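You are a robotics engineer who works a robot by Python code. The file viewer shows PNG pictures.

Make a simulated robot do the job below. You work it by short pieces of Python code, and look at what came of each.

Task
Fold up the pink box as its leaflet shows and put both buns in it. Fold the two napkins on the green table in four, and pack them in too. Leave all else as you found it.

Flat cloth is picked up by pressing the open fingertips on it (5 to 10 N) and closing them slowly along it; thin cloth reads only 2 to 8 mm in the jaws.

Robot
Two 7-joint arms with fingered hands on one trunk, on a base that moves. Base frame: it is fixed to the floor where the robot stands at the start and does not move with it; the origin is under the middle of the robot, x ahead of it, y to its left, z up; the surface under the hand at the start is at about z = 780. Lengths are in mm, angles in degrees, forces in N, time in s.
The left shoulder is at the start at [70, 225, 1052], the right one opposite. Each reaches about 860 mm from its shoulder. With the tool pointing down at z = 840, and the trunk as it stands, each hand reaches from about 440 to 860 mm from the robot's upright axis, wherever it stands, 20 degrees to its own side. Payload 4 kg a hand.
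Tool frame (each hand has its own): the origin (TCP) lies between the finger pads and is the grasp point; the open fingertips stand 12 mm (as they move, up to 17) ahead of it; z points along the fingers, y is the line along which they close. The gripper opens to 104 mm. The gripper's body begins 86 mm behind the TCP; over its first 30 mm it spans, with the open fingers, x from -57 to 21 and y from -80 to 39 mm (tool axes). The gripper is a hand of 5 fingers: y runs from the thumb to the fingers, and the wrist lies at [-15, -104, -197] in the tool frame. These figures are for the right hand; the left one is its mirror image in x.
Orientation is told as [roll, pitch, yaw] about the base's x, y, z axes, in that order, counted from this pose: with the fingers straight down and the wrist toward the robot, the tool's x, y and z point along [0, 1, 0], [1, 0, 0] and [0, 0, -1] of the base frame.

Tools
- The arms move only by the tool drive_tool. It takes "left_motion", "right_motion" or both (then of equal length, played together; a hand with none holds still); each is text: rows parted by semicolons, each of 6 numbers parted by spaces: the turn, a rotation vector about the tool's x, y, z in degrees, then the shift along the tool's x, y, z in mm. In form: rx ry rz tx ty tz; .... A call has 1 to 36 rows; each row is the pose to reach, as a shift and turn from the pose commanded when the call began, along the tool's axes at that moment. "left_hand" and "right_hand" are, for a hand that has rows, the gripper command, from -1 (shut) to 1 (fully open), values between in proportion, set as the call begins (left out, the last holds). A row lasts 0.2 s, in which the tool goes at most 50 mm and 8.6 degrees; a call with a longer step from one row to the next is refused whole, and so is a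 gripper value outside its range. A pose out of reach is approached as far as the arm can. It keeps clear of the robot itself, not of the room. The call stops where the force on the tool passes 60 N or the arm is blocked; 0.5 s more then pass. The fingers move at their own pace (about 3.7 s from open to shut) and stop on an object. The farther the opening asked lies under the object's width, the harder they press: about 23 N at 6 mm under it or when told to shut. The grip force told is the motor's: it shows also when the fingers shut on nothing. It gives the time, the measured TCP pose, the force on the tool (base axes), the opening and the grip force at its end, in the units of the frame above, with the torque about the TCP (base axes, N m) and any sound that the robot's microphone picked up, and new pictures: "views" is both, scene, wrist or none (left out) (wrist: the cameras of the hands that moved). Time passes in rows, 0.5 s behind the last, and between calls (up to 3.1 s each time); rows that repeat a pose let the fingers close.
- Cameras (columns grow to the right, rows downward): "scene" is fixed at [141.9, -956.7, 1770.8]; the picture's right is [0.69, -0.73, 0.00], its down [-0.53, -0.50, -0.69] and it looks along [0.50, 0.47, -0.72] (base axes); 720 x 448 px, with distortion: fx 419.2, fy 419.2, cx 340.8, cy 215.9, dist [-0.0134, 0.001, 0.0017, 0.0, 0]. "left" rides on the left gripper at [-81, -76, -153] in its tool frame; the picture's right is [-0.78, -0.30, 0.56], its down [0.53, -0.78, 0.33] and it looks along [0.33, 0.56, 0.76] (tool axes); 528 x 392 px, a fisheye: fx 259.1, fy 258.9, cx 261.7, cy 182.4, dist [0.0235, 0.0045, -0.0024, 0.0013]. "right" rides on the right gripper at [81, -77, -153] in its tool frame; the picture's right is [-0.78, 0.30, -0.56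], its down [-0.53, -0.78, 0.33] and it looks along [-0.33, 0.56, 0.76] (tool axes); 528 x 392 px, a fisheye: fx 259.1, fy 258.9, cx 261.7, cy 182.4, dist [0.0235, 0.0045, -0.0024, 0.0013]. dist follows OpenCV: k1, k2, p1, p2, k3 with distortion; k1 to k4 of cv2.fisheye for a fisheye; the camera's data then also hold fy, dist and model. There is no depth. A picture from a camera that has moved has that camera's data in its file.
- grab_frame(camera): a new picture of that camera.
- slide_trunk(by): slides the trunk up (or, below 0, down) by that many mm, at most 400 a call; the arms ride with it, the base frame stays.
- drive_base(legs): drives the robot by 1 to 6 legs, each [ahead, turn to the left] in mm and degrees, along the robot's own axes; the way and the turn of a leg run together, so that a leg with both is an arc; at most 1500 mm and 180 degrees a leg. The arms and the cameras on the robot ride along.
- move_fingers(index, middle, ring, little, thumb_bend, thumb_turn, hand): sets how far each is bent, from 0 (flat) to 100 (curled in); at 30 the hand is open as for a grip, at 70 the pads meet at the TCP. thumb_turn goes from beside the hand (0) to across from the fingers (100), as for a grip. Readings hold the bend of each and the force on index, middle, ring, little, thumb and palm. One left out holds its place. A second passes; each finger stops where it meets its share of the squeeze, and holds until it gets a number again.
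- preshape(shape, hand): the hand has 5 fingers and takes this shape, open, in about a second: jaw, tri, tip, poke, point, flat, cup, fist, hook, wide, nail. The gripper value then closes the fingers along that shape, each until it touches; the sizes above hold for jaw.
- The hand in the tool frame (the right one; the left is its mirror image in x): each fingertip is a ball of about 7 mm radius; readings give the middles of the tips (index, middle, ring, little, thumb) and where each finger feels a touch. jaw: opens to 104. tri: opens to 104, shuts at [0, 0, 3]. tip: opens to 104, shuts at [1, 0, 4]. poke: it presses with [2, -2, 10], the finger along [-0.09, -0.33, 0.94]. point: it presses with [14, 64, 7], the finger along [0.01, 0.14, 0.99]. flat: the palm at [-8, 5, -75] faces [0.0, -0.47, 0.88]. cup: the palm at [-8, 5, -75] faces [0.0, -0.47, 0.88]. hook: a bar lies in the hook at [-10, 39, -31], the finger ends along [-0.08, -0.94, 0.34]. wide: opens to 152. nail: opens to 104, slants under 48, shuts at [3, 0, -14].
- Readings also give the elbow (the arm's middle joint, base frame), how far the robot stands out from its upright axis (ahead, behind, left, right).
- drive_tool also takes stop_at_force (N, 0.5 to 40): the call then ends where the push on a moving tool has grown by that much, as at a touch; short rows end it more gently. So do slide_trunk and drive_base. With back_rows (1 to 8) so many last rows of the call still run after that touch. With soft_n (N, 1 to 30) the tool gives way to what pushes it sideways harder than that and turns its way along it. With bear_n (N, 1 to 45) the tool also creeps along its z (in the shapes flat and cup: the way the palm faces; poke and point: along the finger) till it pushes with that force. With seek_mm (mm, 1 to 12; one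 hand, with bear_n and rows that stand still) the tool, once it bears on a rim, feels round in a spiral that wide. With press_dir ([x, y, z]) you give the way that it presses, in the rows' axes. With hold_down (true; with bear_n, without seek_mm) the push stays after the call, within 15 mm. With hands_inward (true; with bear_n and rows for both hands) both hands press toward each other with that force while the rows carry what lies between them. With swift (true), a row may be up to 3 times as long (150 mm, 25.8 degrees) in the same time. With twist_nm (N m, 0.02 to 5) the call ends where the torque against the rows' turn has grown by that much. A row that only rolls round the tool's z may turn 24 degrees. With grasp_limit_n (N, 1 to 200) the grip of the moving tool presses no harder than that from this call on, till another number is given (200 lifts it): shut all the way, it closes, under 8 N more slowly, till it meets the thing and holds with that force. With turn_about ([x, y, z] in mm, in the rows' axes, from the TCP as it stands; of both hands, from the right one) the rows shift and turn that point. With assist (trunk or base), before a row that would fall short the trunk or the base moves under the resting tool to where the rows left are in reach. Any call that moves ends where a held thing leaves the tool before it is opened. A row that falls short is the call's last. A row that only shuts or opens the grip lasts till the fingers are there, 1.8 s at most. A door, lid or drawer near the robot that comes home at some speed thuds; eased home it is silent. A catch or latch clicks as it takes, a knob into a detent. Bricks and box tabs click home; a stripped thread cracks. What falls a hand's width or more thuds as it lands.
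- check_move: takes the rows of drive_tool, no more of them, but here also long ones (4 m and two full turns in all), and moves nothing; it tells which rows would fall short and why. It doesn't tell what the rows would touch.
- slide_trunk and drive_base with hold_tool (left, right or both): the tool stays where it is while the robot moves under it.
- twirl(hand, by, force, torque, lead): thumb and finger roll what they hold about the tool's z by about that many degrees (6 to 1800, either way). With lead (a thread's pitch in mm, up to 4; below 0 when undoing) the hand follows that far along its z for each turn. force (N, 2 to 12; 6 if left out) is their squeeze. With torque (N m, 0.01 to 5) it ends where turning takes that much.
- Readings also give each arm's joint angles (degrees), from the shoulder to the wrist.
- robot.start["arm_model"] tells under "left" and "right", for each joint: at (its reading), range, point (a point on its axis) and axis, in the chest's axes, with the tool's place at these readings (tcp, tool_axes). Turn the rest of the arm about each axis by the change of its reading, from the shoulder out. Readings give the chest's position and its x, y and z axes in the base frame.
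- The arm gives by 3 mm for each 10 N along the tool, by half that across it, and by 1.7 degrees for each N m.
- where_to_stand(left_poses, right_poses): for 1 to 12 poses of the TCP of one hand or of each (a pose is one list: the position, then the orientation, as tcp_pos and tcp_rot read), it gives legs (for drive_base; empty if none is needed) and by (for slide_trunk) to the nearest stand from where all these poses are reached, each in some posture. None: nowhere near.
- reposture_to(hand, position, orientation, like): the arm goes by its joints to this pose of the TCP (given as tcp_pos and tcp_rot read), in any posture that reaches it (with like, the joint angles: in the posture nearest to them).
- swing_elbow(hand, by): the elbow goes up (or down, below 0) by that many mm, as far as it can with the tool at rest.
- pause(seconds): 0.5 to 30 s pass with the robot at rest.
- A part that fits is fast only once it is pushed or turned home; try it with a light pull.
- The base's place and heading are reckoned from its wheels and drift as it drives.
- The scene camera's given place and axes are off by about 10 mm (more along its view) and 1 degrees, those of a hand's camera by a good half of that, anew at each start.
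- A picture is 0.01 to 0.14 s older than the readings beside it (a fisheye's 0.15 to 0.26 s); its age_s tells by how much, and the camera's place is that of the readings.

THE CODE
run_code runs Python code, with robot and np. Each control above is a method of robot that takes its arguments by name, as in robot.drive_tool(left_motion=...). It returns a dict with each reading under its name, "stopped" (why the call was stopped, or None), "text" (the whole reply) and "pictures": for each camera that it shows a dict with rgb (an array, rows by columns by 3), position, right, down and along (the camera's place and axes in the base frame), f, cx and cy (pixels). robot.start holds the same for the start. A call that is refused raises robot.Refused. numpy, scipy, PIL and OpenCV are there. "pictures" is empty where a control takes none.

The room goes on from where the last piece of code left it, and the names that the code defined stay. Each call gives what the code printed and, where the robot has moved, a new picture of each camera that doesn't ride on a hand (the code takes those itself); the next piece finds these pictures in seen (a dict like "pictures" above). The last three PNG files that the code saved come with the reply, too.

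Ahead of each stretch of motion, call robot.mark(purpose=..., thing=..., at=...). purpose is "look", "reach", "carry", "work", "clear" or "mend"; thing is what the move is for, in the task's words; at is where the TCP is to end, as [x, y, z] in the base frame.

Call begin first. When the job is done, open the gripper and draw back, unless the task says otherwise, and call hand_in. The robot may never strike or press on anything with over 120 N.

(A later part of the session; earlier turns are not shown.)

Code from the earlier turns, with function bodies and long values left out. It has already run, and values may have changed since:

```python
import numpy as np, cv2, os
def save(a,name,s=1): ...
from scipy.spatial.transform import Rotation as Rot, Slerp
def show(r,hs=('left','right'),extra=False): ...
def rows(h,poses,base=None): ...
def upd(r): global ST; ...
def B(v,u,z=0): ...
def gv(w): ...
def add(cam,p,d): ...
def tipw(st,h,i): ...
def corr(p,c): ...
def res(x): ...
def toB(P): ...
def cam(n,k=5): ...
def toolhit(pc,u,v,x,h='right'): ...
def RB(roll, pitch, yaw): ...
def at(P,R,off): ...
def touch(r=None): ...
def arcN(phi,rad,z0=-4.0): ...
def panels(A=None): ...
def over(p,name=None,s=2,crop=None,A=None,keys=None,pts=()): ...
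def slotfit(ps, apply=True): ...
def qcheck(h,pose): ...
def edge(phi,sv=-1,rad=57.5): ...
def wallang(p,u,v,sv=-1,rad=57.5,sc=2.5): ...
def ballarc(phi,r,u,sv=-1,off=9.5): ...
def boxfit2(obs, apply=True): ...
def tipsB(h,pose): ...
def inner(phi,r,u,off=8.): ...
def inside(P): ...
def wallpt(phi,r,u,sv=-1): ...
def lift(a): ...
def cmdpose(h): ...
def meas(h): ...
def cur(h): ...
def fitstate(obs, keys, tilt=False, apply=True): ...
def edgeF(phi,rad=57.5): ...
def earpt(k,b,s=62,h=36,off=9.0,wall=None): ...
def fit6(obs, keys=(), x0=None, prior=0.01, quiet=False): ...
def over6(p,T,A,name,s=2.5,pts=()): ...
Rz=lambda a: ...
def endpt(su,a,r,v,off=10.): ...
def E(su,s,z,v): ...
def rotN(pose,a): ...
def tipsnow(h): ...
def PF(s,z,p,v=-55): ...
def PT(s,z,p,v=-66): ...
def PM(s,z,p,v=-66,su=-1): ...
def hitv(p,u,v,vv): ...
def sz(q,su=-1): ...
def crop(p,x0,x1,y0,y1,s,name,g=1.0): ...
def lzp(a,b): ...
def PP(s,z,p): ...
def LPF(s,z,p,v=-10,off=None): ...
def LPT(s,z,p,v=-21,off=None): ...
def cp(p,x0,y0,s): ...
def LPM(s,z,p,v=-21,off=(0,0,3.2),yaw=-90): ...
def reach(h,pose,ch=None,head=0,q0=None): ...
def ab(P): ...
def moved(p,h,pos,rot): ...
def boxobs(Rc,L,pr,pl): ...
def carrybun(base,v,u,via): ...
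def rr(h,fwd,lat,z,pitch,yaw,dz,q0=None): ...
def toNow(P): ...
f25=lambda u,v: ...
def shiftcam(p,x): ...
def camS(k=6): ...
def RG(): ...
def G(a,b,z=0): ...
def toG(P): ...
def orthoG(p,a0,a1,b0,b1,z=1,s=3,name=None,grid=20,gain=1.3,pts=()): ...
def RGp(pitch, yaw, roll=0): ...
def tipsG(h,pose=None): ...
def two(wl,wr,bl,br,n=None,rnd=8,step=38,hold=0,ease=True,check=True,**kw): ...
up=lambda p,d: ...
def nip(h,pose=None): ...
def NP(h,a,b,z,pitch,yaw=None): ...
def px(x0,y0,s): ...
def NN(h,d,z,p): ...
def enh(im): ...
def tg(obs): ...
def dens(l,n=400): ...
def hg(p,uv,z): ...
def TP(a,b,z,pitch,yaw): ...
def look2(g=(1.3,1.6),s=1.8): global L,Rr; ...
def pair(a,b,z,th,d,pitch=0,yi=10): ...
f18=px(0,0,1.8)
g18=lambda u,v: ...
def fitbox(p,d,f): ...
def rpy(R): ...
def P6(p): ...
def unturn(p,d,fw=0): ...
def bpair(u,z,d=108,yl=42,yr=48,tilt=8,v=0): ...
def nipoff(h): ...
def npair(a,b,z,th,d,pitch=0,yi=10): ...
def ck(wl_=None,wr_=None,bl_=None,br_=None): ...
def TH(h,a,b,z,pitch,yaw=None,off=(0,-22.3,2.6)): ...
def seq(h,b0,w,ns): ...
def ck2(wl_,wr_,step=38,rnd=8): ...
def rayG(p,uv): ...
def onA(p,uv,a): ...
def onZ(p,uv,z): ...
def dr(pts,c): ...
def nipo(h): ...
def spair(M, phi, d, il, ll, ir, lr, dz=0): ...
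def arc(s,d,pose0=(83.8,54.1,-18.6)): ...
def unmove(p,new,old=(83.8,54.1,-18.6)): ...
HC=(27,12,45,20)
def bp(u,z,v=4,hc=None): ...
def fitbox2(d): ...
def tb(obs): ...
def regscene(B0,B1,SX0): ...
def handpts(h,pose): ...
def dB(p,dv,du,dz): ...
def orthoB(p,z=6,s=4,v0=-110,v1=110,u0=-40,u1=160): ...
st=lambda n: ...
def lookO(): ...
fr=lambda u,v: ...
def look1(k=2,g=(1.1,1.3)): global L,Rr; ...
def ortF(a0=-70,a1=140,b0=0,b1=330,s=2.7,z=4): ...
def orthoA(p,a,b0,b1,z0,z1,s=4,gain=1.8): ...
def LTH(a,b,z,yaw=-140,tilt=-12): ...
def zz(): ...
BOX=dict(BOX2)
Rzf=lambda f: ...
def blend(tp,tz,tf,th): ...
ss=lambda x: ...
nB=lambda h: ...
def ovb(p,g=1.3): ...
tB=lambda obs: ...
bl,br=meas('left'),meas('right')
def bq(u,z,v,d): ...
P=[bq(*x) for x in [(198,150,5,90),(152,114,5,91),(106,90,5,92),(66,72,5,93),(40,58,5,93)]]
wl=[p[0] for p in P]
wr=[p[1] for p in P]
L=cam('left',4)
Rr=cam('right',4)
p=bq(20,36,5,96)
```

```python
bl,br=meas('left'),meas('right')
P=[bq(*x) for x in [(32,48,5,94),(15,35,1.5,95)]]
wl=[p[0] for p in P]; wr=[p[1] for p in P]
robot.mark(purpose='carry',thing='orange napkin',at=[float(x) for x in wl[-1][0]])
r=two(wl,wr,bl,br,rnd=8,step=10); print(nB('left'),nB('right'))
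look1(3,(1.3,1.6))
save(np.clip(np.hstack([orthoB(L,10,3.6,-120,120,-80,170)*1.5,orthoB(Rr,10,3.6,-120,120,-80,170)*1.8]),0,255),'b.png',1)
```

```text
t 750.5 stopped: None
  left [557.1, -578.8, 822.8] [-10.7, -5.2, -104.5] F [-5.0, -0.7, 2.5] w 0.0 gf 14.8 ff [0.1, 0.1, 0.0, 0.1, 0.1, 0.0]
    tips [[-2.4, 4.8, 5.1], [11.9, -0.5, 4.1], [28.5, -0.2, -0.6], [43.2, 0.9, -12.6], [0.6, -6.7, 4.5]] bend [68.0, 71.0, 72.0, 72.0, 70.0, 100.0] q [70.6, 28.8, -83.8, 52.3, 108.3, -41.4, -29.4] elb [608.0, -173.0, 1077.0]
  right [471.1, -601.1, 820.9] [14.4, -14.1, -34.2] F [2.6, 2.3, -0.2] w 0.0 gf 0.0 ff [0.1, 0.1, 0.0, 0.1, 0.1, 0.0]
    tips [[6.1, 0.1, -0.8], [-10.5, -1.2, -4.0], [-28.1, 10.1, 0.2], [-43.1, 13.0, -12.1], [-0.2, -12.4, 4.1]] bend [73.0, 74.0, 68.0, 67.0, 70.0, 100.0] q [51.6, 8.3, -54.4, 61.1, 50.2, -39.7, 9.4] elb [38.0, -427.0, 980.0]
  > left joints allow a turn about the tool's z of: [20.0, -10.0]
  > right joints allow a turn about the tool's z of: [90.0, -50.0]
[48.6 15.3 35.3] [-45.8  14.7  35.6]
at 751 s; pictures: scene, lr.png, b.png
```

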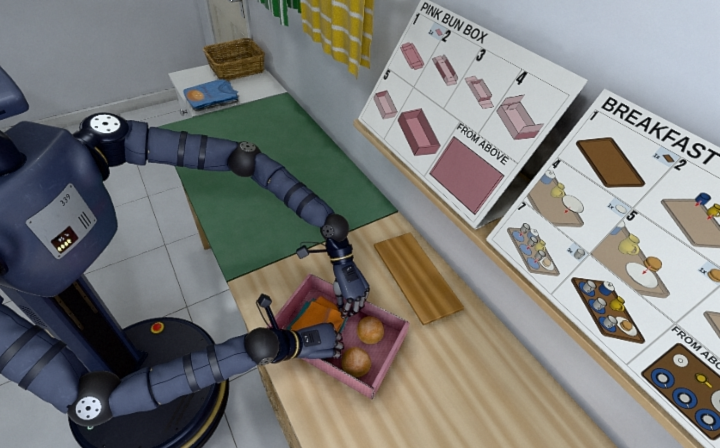

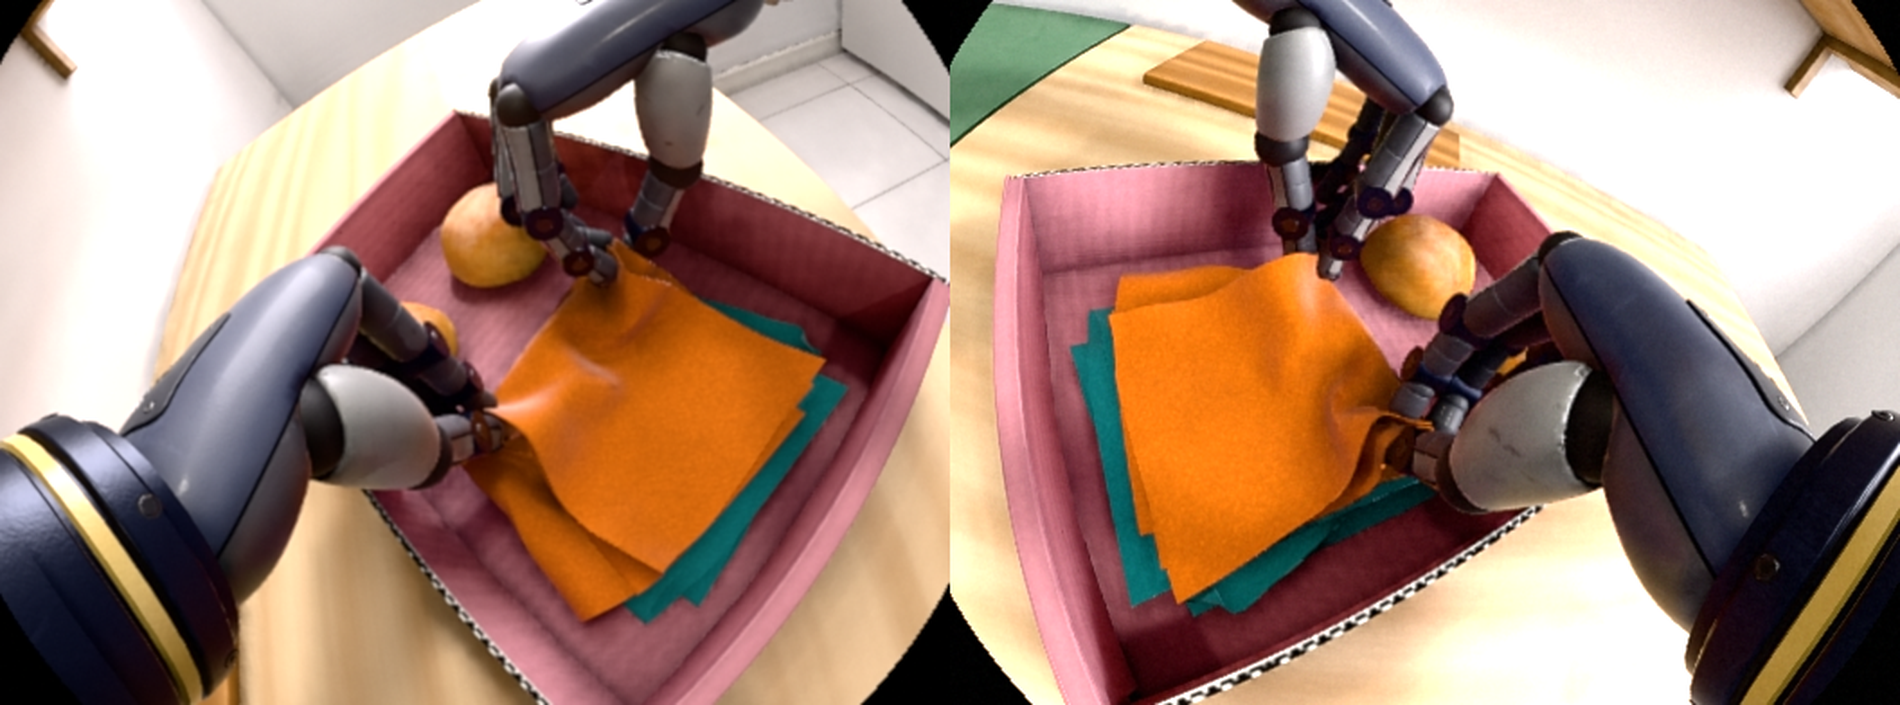

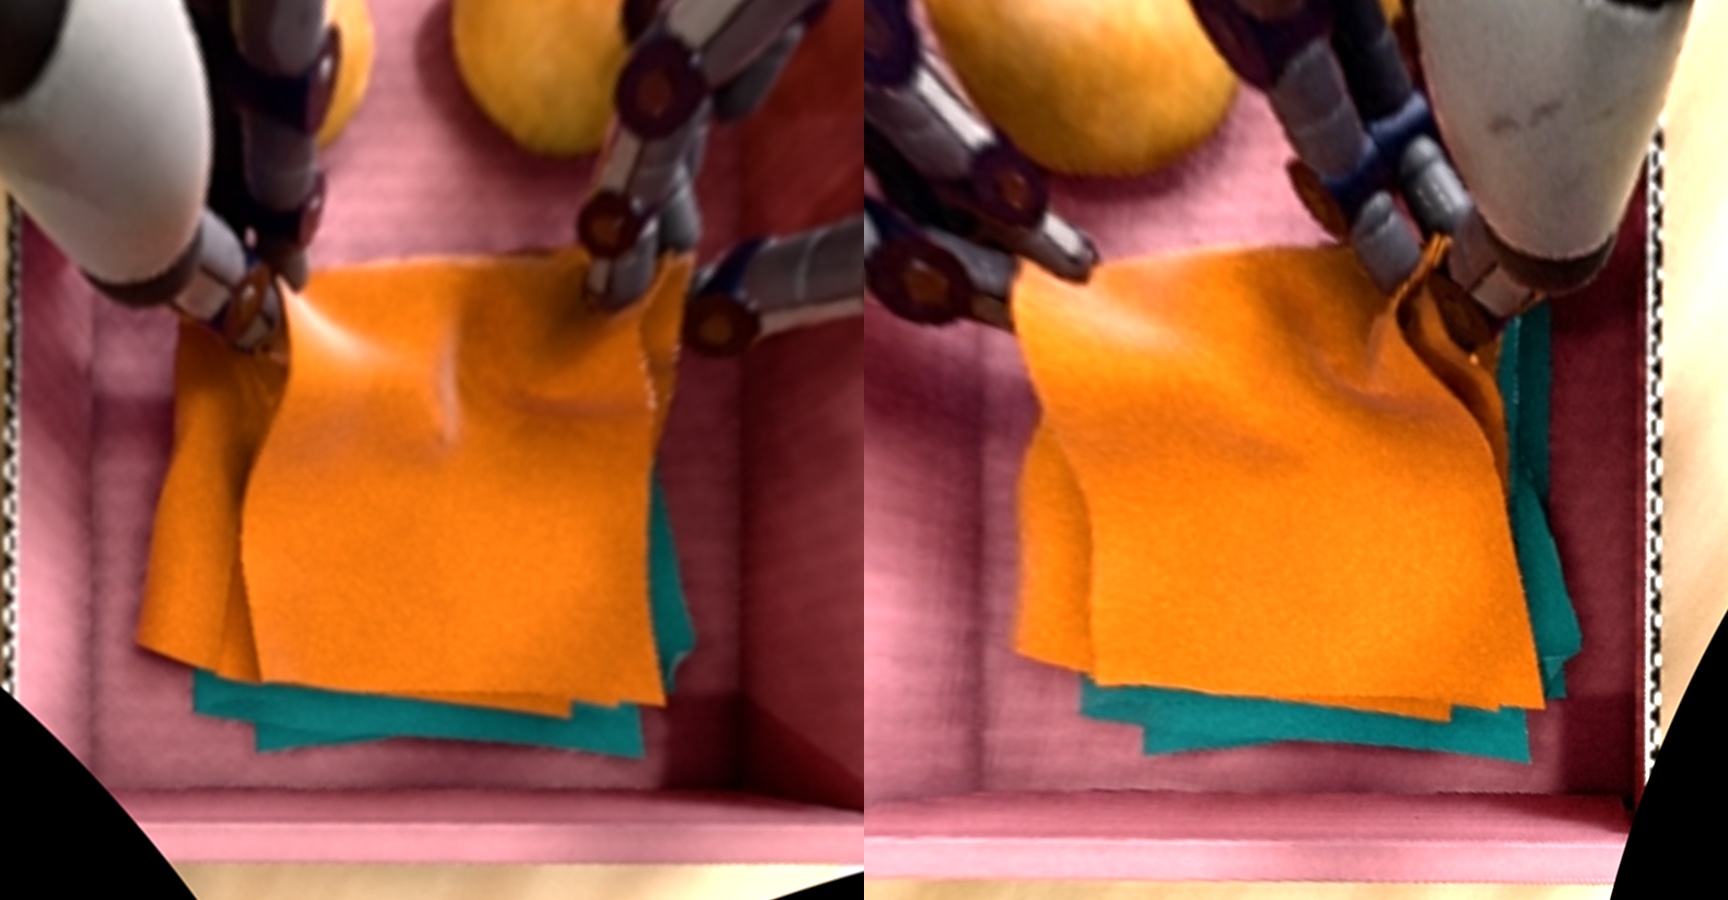

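```python
bl,br=wl[-1],wr[-1]
a=[dB(bl,*d) for d in [(0,0,0),(0,1,1),(0,1,2),(0,2,5),(1,2,10),(1,3,16),(2,4,23),(2,5,32),(3,6,44),(4,8,58),(5,10,72),(5,12,82)]]
b=[dB(br,*d) for d in [(0,0,0),(0,1,0),(-1,2,1),(-4,3,4),(-8,5,8),(-12,7,13),(-17,9,19),(-23,11,27),(-29,13,38),(-33,14,53),(-35,15,70),(-35,15,82)]]
m=dict(left_motion=rows('left',a,base=bl),right_motion=rows('right',b,base=br))
t=robot.check_move(**m)['text']; print(t[:60]); assert t.startswith('every')
robot.mark(purpose='clear',thing='orange napkin',at=[float(x) for x in a[-1][0]])
r=upd(robot.drive_tool(**m,left_hand=gv(16),right_hand=gv(16))); show(r,extra=True)
wl,wr=a,b
look1(4,(1.3,1.6))
save(np.clip(np.hstack([orthoB(L,12,3.6,-120,120,-80,170)*1.5,orthoB(Rr,12,3.6,-120,120,-80,170)*1.8]),0,255),'b.png',1)
```

```text
every row is in reach
left fingertips at the last pose, as n
t 754.2 stopped: None
  left [560.0, -565.8, 904.9] [-10.5, -5.2, -104.4] F [-2.1, -0.9, -1.2] w 18.0 gf 0.0 ff [0.1, 0.1, 0.0, 0.0, 0.0, 0.1]
    tips [[-6.8, 14.9, 4.1], [10.8, 15.4, 3.8], [27.5, 14.8, 0.0], [41.7, 18.1, -13.6], [0.1, -16.2, 3.5]] bend [64.0, 64.0, 64.0, 64.0, 63.0, 100.0] q [79.3, 35.6, -86.5, 64.2, 106.1, -45.2, -18.8] elb [636.0, -152.0, 1122.0]
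  right [433.1, -594.1, 903.2] [14.3, -14.1, -34.3] F [0.8, 1.0, -3.7] w 16.3 gf 0.2 ff [0.0, 0.0, 0.0, 0.0, 0.0, 0.0]
    tips [[6.1, 15.6, 3.9], [-11.4, 14.9, 4.1], [-28.4, 14.9, -0.4], [-42.2, 16.3, -11.7], [0.0, -15.5, 3.1]] bend [64.0, 64.0, 64.0, 64.0, 63.0, 100.0] q [54.1, 17.0, -52.5, 79.2, 49.5, -51.4, 18.6] elb [-6.0, -450.0, 995.0]
  > left joints allow a turn about the tool's z of: [40.0, -130.0]
  > right joints allow a turn about the tool's z of: [120.0, -70.0]
at 754 s; pictures: scene, lr.png, b.png
```

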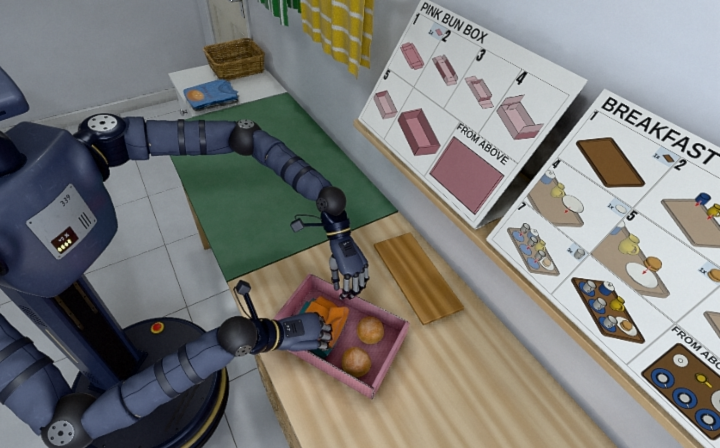

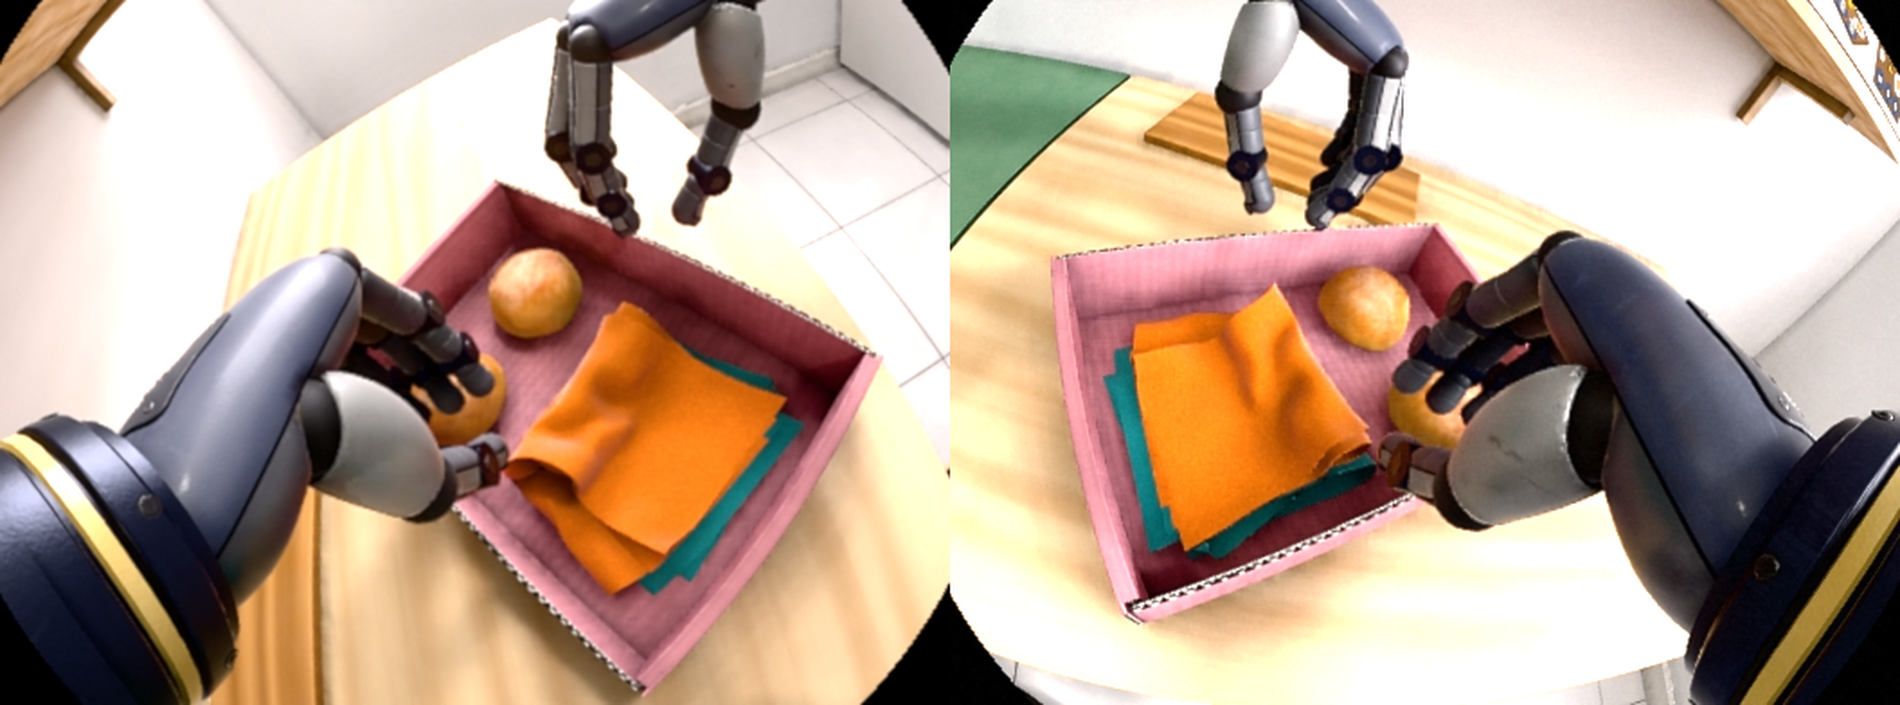

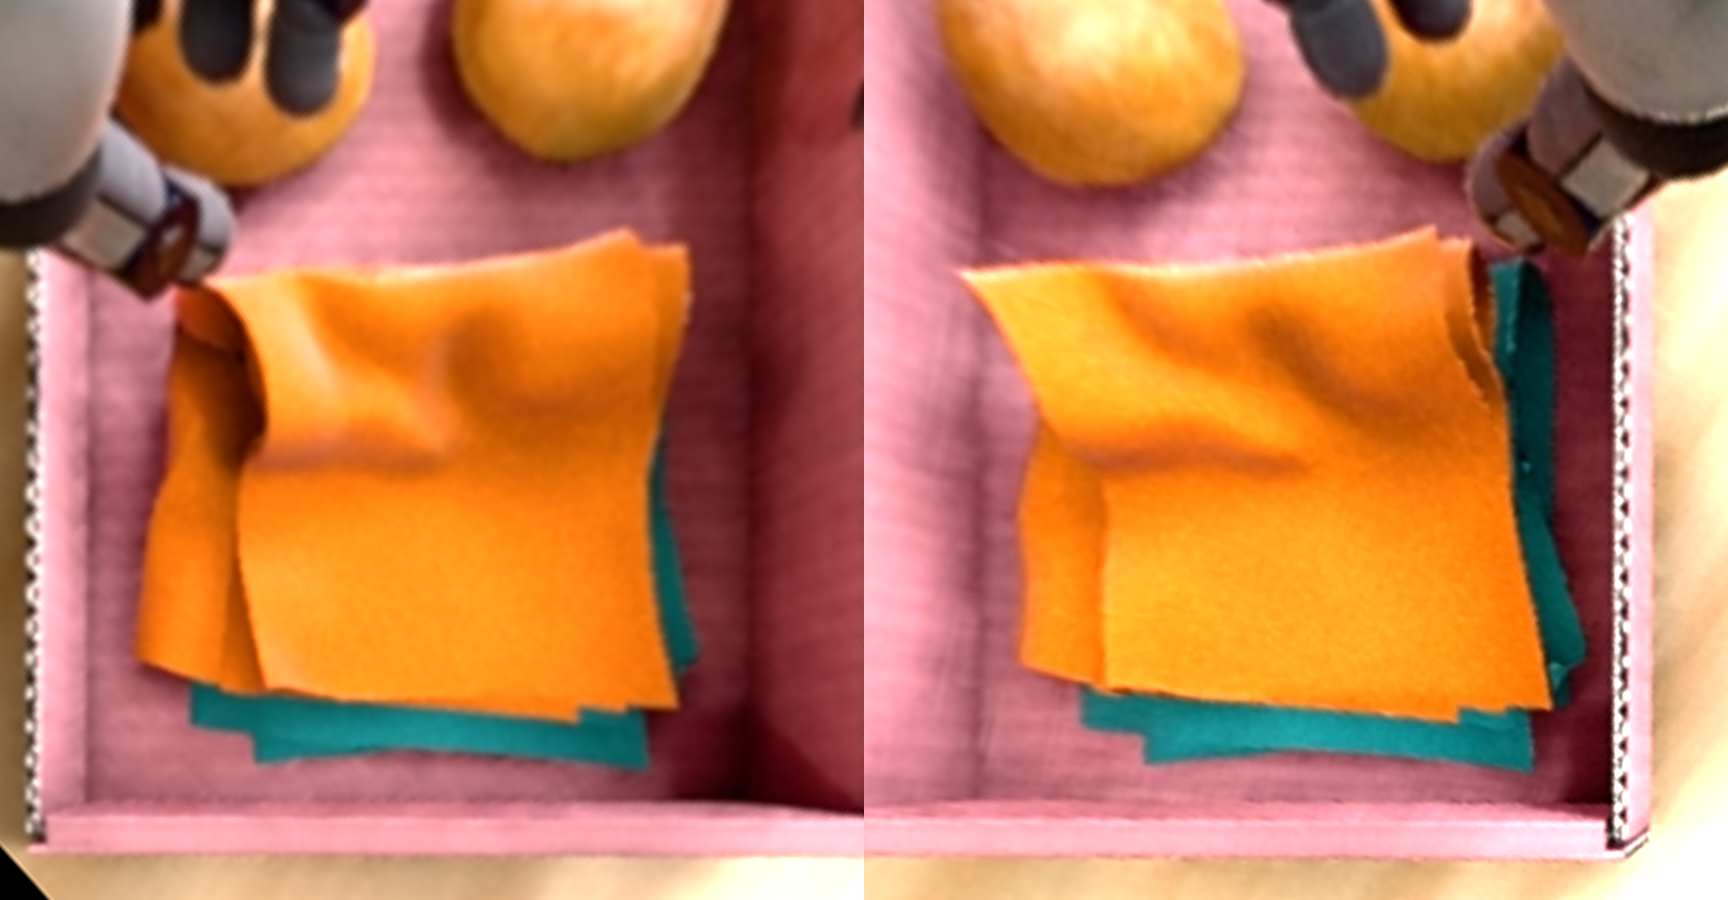

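```python
L=cam('left',8);Rr=cam('right',8)
crop(L,265,385,155,315,7,'a.png',1.4); crop(Rr,130,260,145,285,7,'b.png',1.6)
for a,b in [((508,462),(1275,283)),((625,302),(1367,428)),((787,397),(1186,551)),((613,595),(1135,324)),((667,556),(1133,355))]: print(tB([(L,*f18(*a)),(Rr,*g18(*b))]))
```

```text
(array([62.1, 15.4, 47.7]), array([0.4, 0.4]))
(array([-52.8,   9.8,  53.2]), array([1.1, 1.1]))
(array([-70.3, 116. ,   8.5]), array([0., 0.]))
(array([ 82.2, 103.4,   5.3]), array([0.3, 0.3]))
(array([ 46. , 112.3,  21.8]), array([0.9, 0.9]))
at 754 s; pictures: a.png, b.png
```

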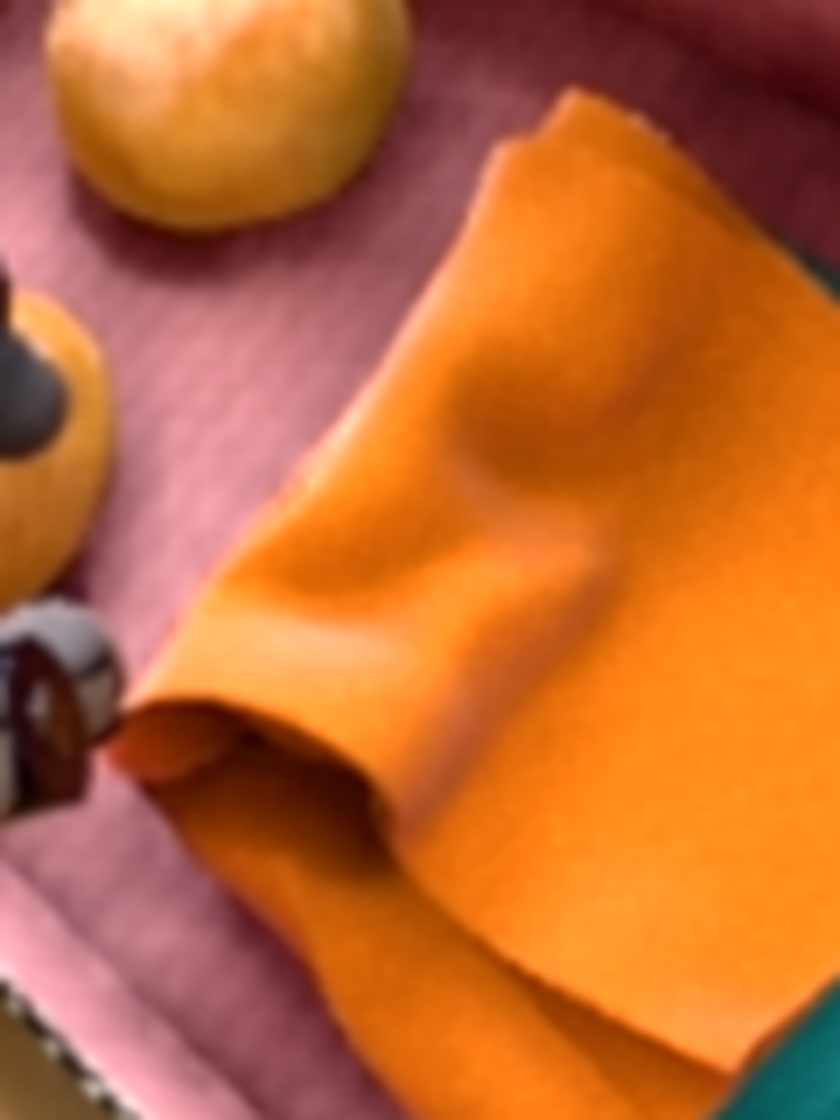

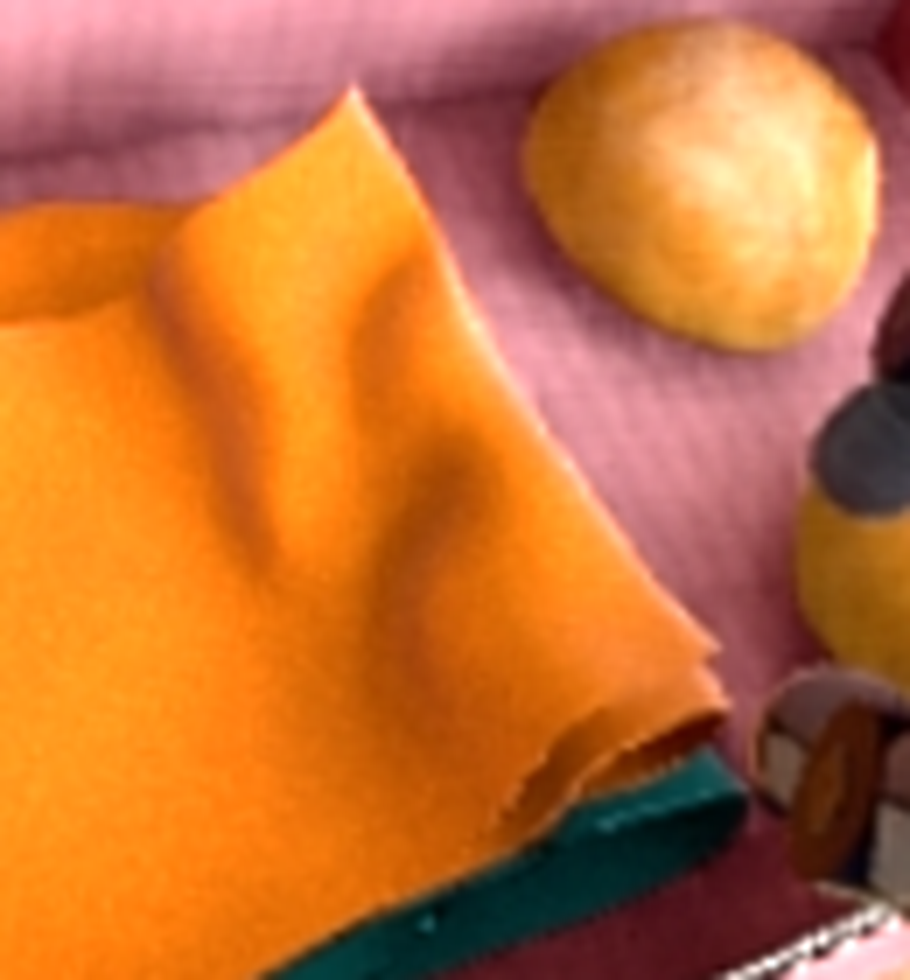

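```python
fl=px(265,155,7); fr=px(130,145,7)
for a,b in [((500,145),(718,648)),((575,90),(722,708)),((125,708),(353,88)),((385,790),(165,250)),((600,555),(268,560)),((665,135),(575,790)),((455,400),(465,450))]: print(a,tB([(L,*fl(*a)),(Rr,*fr(*b))]))
p=bq(22,16,-3,86)
for h,q in zip(('left','right'),p): print(h,{k:v.astype(int).tolist() for k,v in handpts(h,q).items()})
```

```text
(500, 145) (array([-45.9,  -4. ,  33.8]), array([0.1, 0.1]))
(575, 90) (array([-57.4,   4.9,  41.6]), array([0.2, 0.2]))
(125, 708) (array([61.2, 16.1, 48.6]), array([0.1, 0.1]))
(385, 790) (array([46.2, 50.6, 34. ]), array([1.4, 1.4]))
(600, 555) (array([-2.5, 47.9, 16.3]), array([1.6, 1.6]))
(665, 135) (array([-59.2,  24.7,  36.8]), array([4.5, 4.5]))
(455, 400) (array([-4.9, 21.2, 39.5]), array([0.5, 0.5]))
left {'tip0': [25, 10, 19], 'tip1': [40, 2, 17], 'tip2': [56, -5, 17], 'tip3': [70, -14, 28], 'tip4': [45, 35, 16], 'dip0': [25, 5, 38], 'pip0': [24, -8, 63], 'dip1': [41, -4, 35], 'pip1': [40, -17, 59], 'dip2': [57, -12, 31], 'pip2': [56, -25, 56], 'dip3': [70, -31, 41], 'pip3': [71, -38, 61], 'thip': [54, 44, 34], 'thmp': [67, 58, 61]}
right {'tip0': [-26, 11, 20], 'tip1': [-38, -1, 16], 'tip2': [-51, -13, 16], 'tip3': [-63, -24, 23], 'tip4': [-51, 29, 12], 'dip0': [-27, 8, 39], 'pip0': [-26, -2, 65], 'dip1': [-39, -6, 34], 'pip1': [-38, -16, 60], 'dip2': [-51, -18, 30], 'pip2': [-50, -28, 56], 'dip3': [-59, -40, 40], 'pip3': [-61, -45, 61], 'thip': [-65, 36, 27], 'thmp': [-85, 47, 51]}
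at 754 s; pictures: none, as the robot has not moved
```

```python
def pat(ul,ur,zl,zr,vl=46,vr=-37):
    l,r_=bq(20,20,0,84)
    Rl=l[1]@Rot.from_euler('x',4,degrees=True).as_matrix(); Rq=r_[1]@Rot.from_euler('x',14,degrees=True).as_matrix()
    return at(B(vl,ul,zl),Rl,(2,15,4)),at(B(vr,ur,zr),Rq,(-3,15,4))
end=pat(16,9,18,18,38,-32)
for h,q in zip(('left','right'),end): print(h,{k:v.astype(int).tolist() for k,v in handpts(h,q).items()})
bl,br=meas('left'),meas('right')
P=[pat(34,26,90,85,38,-36),pat(33,25,56,50,38,-32),pat(26,18,36,34,38,-32),pat(17,10,24,24,38,-32),pat(16,9,14,14,38,-32)]
print(ck([p[0] for p in P],[p[1] for p in P]))
cams=[q[0]+q[1]@np.array(c) for q,c in zip(end,([-81,-76,-153],[81,-77,-153]))]; print(np.linalg.norm(cams[0]-cams[1]))
q0=bq(20,20,0,83); cams=[q[0]+q[1]@np.array(c) for q,c in zip(q0,([-81,-76,-153],[81,-77,-153]))]; print(np.linalg.norm(cams[0]-cams[1]))
```

```text
left {'tip0': [30, 20, 20], 'tip1': [46, 12, 17], 'tip2': [61, 4, 17], 'tip3': [74, -6, 28], 'tip4': [51, 45, 18], 'dip0': [29, 13, 38], 'pip0': [27, -1, 62], 'dip1': [46, 5, 34], 'pip1': [44, -9, 58], 'dip2': [62, -4, 31], 'pip2': [59, -18, 55], 'dip3': [74, -23, 40], 'pip3': [74, -32, 59], 'thip': [59, 52, 37], 'thmp': [71, 65, 65]}
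right {'tip0': [-26, 15, 20], 'tip1': [-38, 3, 16], 'tip2': [-50, -10, 16], 'tip3': [-60, -22, 24], 'tip4': [-52, 32, 19], 'dip0': [-23, 9, 38], 'pip0': [-17, -5, 62], 'dip1': [-35, -5, 34], 'pip1': [-29, -18, 57], 'dip2': [-47, -17, 29], 'pip2': [-41, -31, 53], 'dip3': [-53, -40, 37], 'pip3': [-50, -49, 56], 'thip': [-63, 36, 38], 'thmp': [-80, 42, 66]}
every row is in reach
106.99065950230924
123.10519315471213
at 754 s; pictures: scene
```

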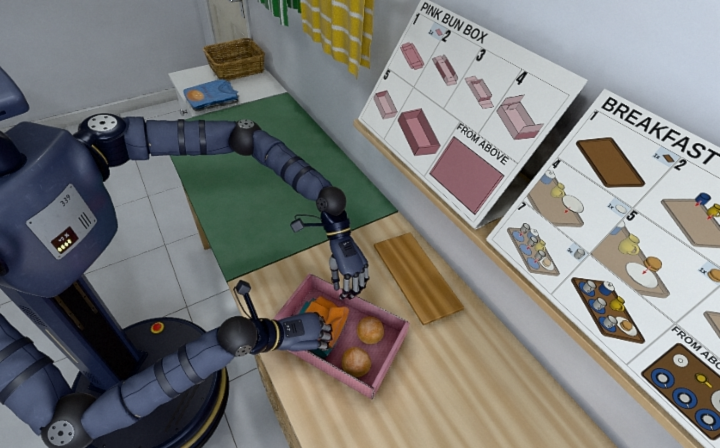

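```python
P=[pat(34,28,88,84,39,-40),pat(34,28,60,56,38,-32)]
w1=[p[0] for p in P]; w2=[p[1] for p in P]
robot.mark(purpose='reach',thing='orange napkin',at=[float(x) for x in w1[-1][0]])
r=two(w1,w2,bl,br,rnd=6,step=22); bl,br=w1[-1],w2[-1]
assert r['stopped'] is None
P=[pat(ul,ur,zl,zr,38,-32) for ul,ur,zl,zr in [(32,27,51,48),(28,24,42,40),(23,19,33,32),(18,15,26,26),(16,14,21,21),(16,14,17,17),(16,14,14,14),(16,14,22,22),(17,15,42,42),(20,18,75,75)]]
wl=[p[0] for p in P]; wr=[p[1] for p in P]
robot.mark(purpose='work',thing='orange napkin',at=[float(x) for x in wl[5][0]])
r=upd(robot.drive_tool(left_motion=rows('left',wl,base=bl),right_motion=rows('right',wr,base=br),stop_at_force=8,back_rows=3)); show(r)
print(toB(meas('left')[0]).round(1),toB(wl[-1][0]).round(1),toB(meas('right')[0]).round(1),toB(wr[-1][0]).round(1))
look1(4,(1.3,1.6))
save(np.clip(np.hstack([orthoB(L,12,3.6,-120,120,-80,170)*1.5,orthoB(Rr,12,3.6,-120,120,-80,170)*1.8]),0,255),'b.png',1)
```

```text
t 756.0 stopped: None
  left [546.2, -546.8, 846.6] [-10.6, -1.7, -104.7] F [0.3, -1.3, 1.7] w 18.0 gf 0.1 ff [0.0, 0.0, 0.1, 0.0, 0.0, 0.0]
    tips [[-6.8, 14.9, 4.1], [10.8, 15.4, 3.8], [27.5, 14.8, 0.0], [41.7, 18.1, -13.6], [0.1, -16.2, 3.5]] bend [64.0, 64.0, 64.0, 64.0, 63.0, 100.0] q [74.7, 35.2, -88.2, 65.6, 102.5, -42.7, -16.8] elb [632.0, -149.0, 1100.0]
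  right [464.8, -572.9, 842.3] [14.2, -0.2, -31.0] F [1.5, 0.2, 0.8] w 16.3 gf 0.0 ff [0.0, 0.1, 0.0, 0.0, 0.1, 0.0]
    tips [[6.1, 15.6, 3.9], [-11.4, 14.9, 4.1], [-28.4, 14.9, -0.4], [-42.2, 16.3, -11.7], [0.0, -15.5, 3.1]] bend [64.0, 64.0, 64.0, 64.0, 63.0, 100.0] q [58.5, 5.7, -56.4, 59.5, 55.1, -57.2, 11.5] elb [62.0, -440.0, 1010.0]
  > left joints allow a turn about the tool's z of: [40.0, -130.0]
  > right joints allow a turn about the tool's z of: [80.0, -40.0]
t 761.1 stopped: None
  left [548.8, -559.9, 862.0] [-10.5, -1.7, -104.7] F [-0.7, -2.5, -1.1] w 17.7 gf 0.1 ff [0.0, 0.1, 0.1, 0.1, 0.1, 0.0]
  right [466.8, -582.7, 861.9] [14.2, -0.3, -31.1] F [1.0, 0.6, -3.3] w 16.7 gf 0.0 ff [0.1, 0.1, 0.0, 0.1, 0.1, 0.0]
  > left joints allow a turn about the tool's z of: [40.0, -130.0]
  > right joints allow a turn about the tool's z of: [80.0, -40.0]
[43.1 34.1 79.3] [43.8 34.  78.9] [-41.9  29.4  79.2] [-41.6  29.7  79.5]
at 761 s; pictures: scene, lr.png, b.png
```

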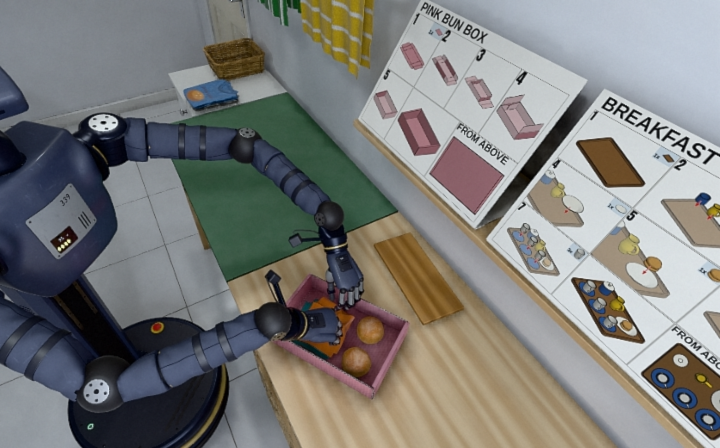

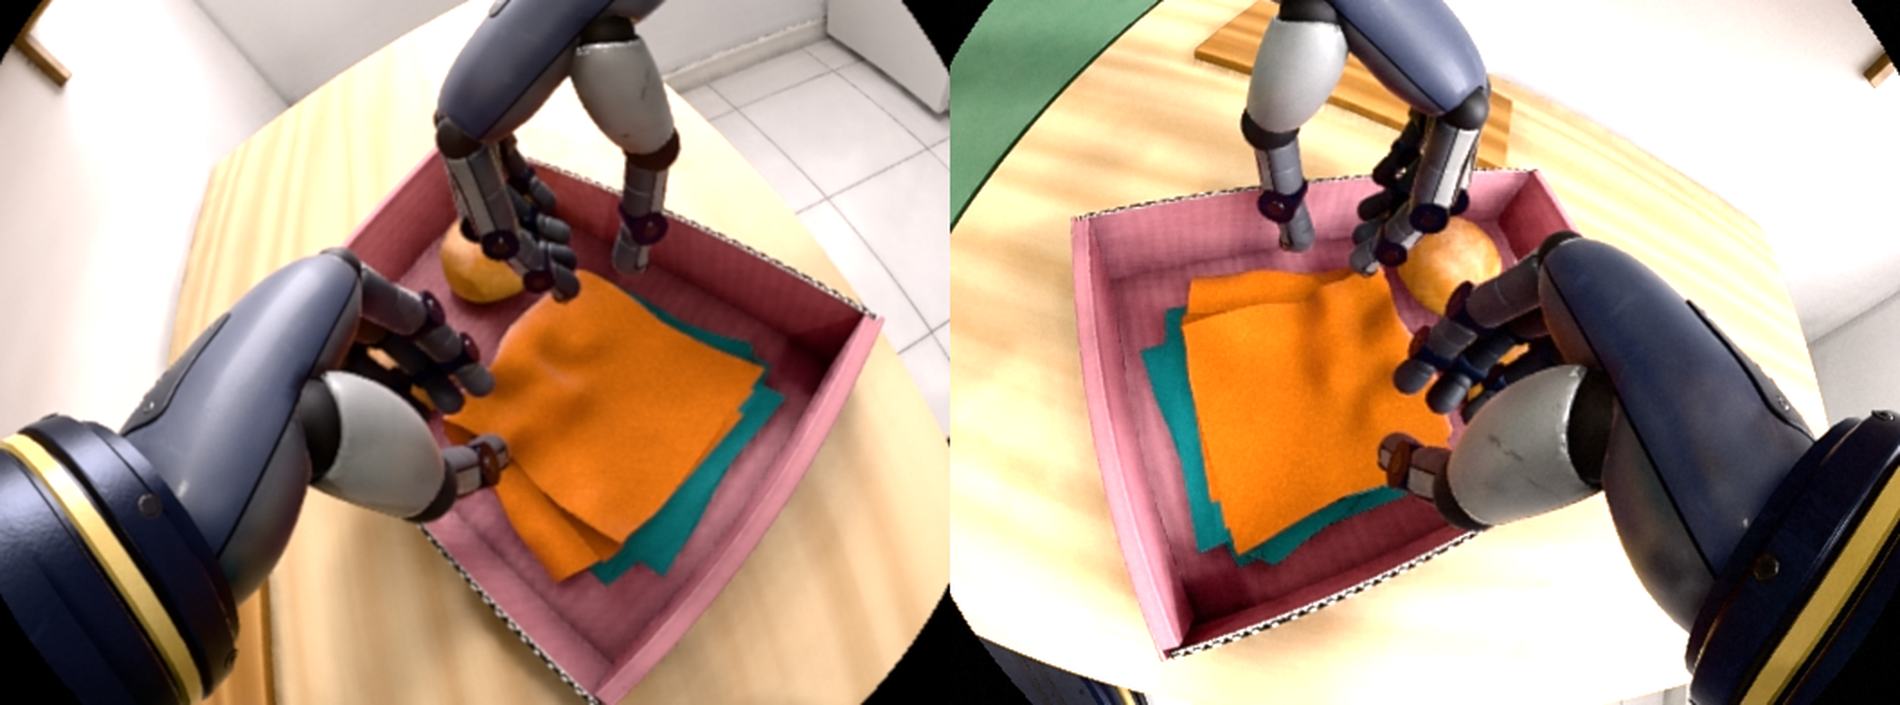

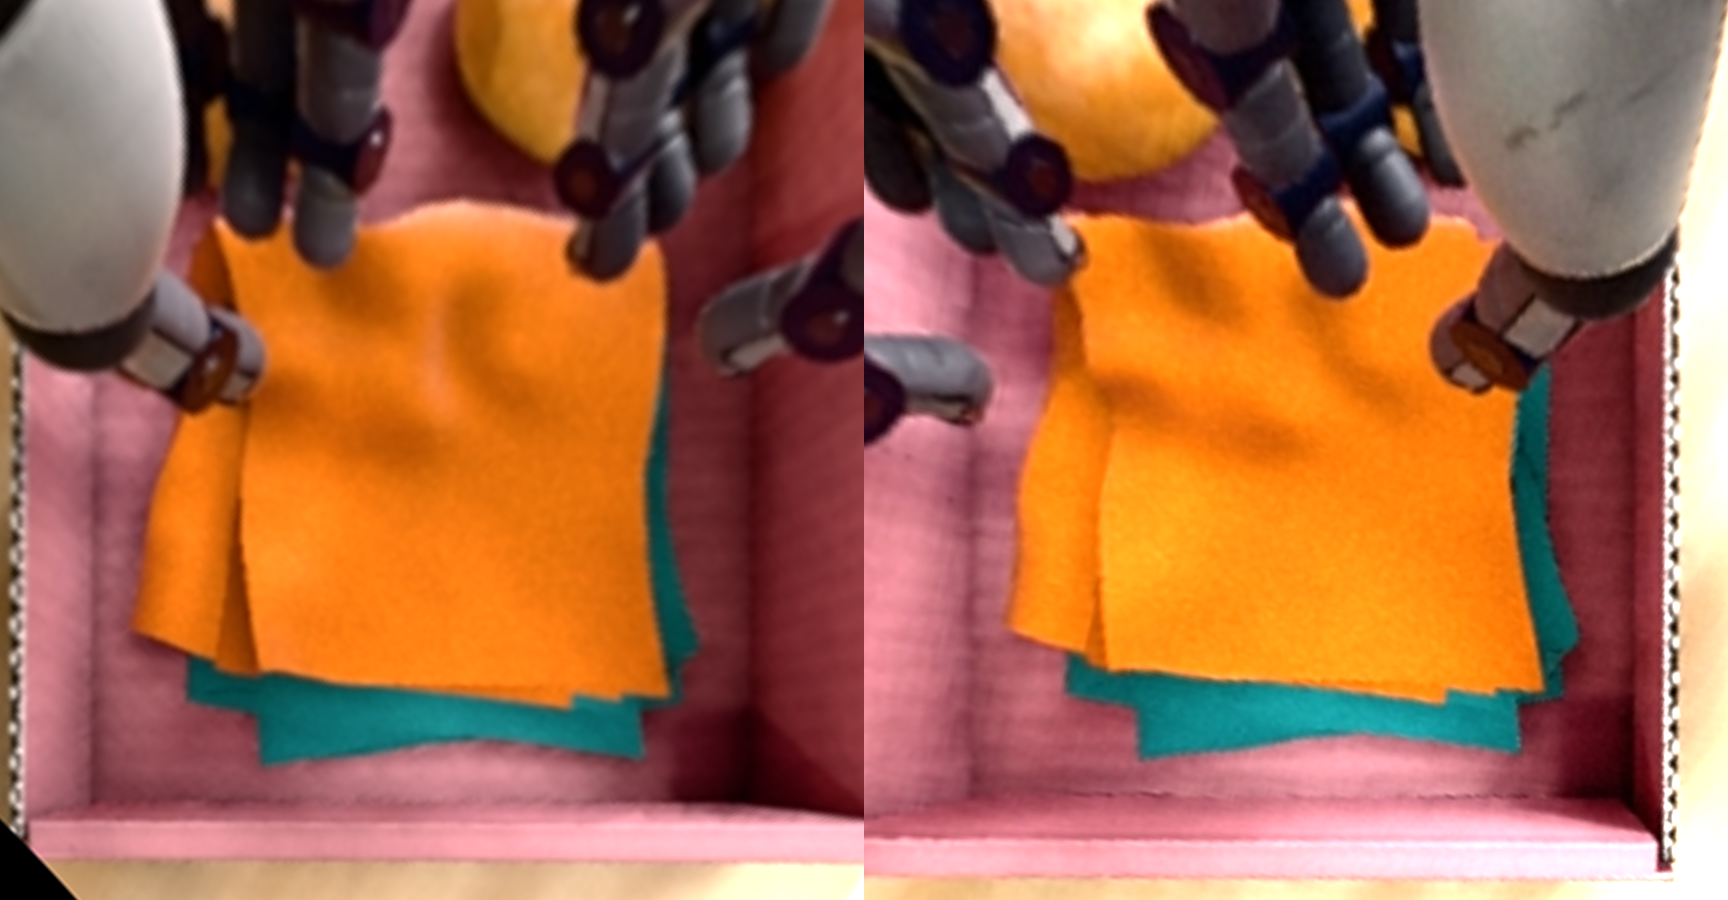

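```python
bl,br=wl[-1],wr[-1]
P=[spair(B(v,u,z),BOX['th']-90,d,*hc) for v,u,z,d,hc in [(2,38,125,120,(26,12,42,18)),(5,90,185,260,(20,8,28,10))]]
wl=[p[0] for p in P]; wr=[p[1] for p in P]
robot.mark(purpose='clear',thing='pink box',at=[float(x) for x in wl[-1][0]])
r=two(wl,wr,bl,br,rnd=15,step=18,left_hand=1,right_hand=1)
look1(8,(1.3,1.6))
save(np.clip(np.hstack([orthoB(L,10,2.8,-130,130,-170,170)*1.4,orthoB(Rr,10,2.8,-130,130,-170,170)*1.7]),0,255),'b.png',1)
```

```text
t 764.0 stopped: None
  left [625.6, -487.7, 972.4] [-7.6, -2.7, -97.5] F [-1.5, -1.9, 1.5] w 98.3 gf 0.2 ff [0.0, 0.0, 0.0, 0.1, 0.1, 0.0]
    tips [[-5.6, 56.9, 2.1], [10.5, 58.9, 3.3], [27.9, 59.9, -0.4], [42.5, 57.2, -19.7], [-0.3, -60.0, 2.5]] bend [31.0, 30.0, 30.0, 31.0, 33.0, 97.0] q [87.7, 52.1, -88.8, 80.6, 100.5, -50.2, -6.6] elb [676.0, -70.0, 1166.0]
  right [377.6, -546.3, 969.2] [9.0, -4.4, -50.2] F [1.4, 0.1, -2.9] w 96.6 gf 0.1 ff [0.2, 0.0, 0.0, 0.0, 0.0, 0.0]
    tips [[7.0, 55.6, 3.4], [-11.6, 59.5, 4.2], [-27.7, 58.9, -0.3], [-43.4, 57.3, -18.5], [0.4, -59.6, 1.6]] bend [32.0, 30.0, 30.0, 30.0, 34.0, 97.0] q [59.3, 20.0, -54.0, 100.2, 37.4, -82.2, 48.6] elb [-16.0, -467.0, 1024.0]
  > left joints allow a turn about the tool's z of: [70.0, -160.0]
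  > right joints allow a turn about the tool's z of: [150.0, -150.0]
at 774 s; pictures: scene, lr.png, b.png
```

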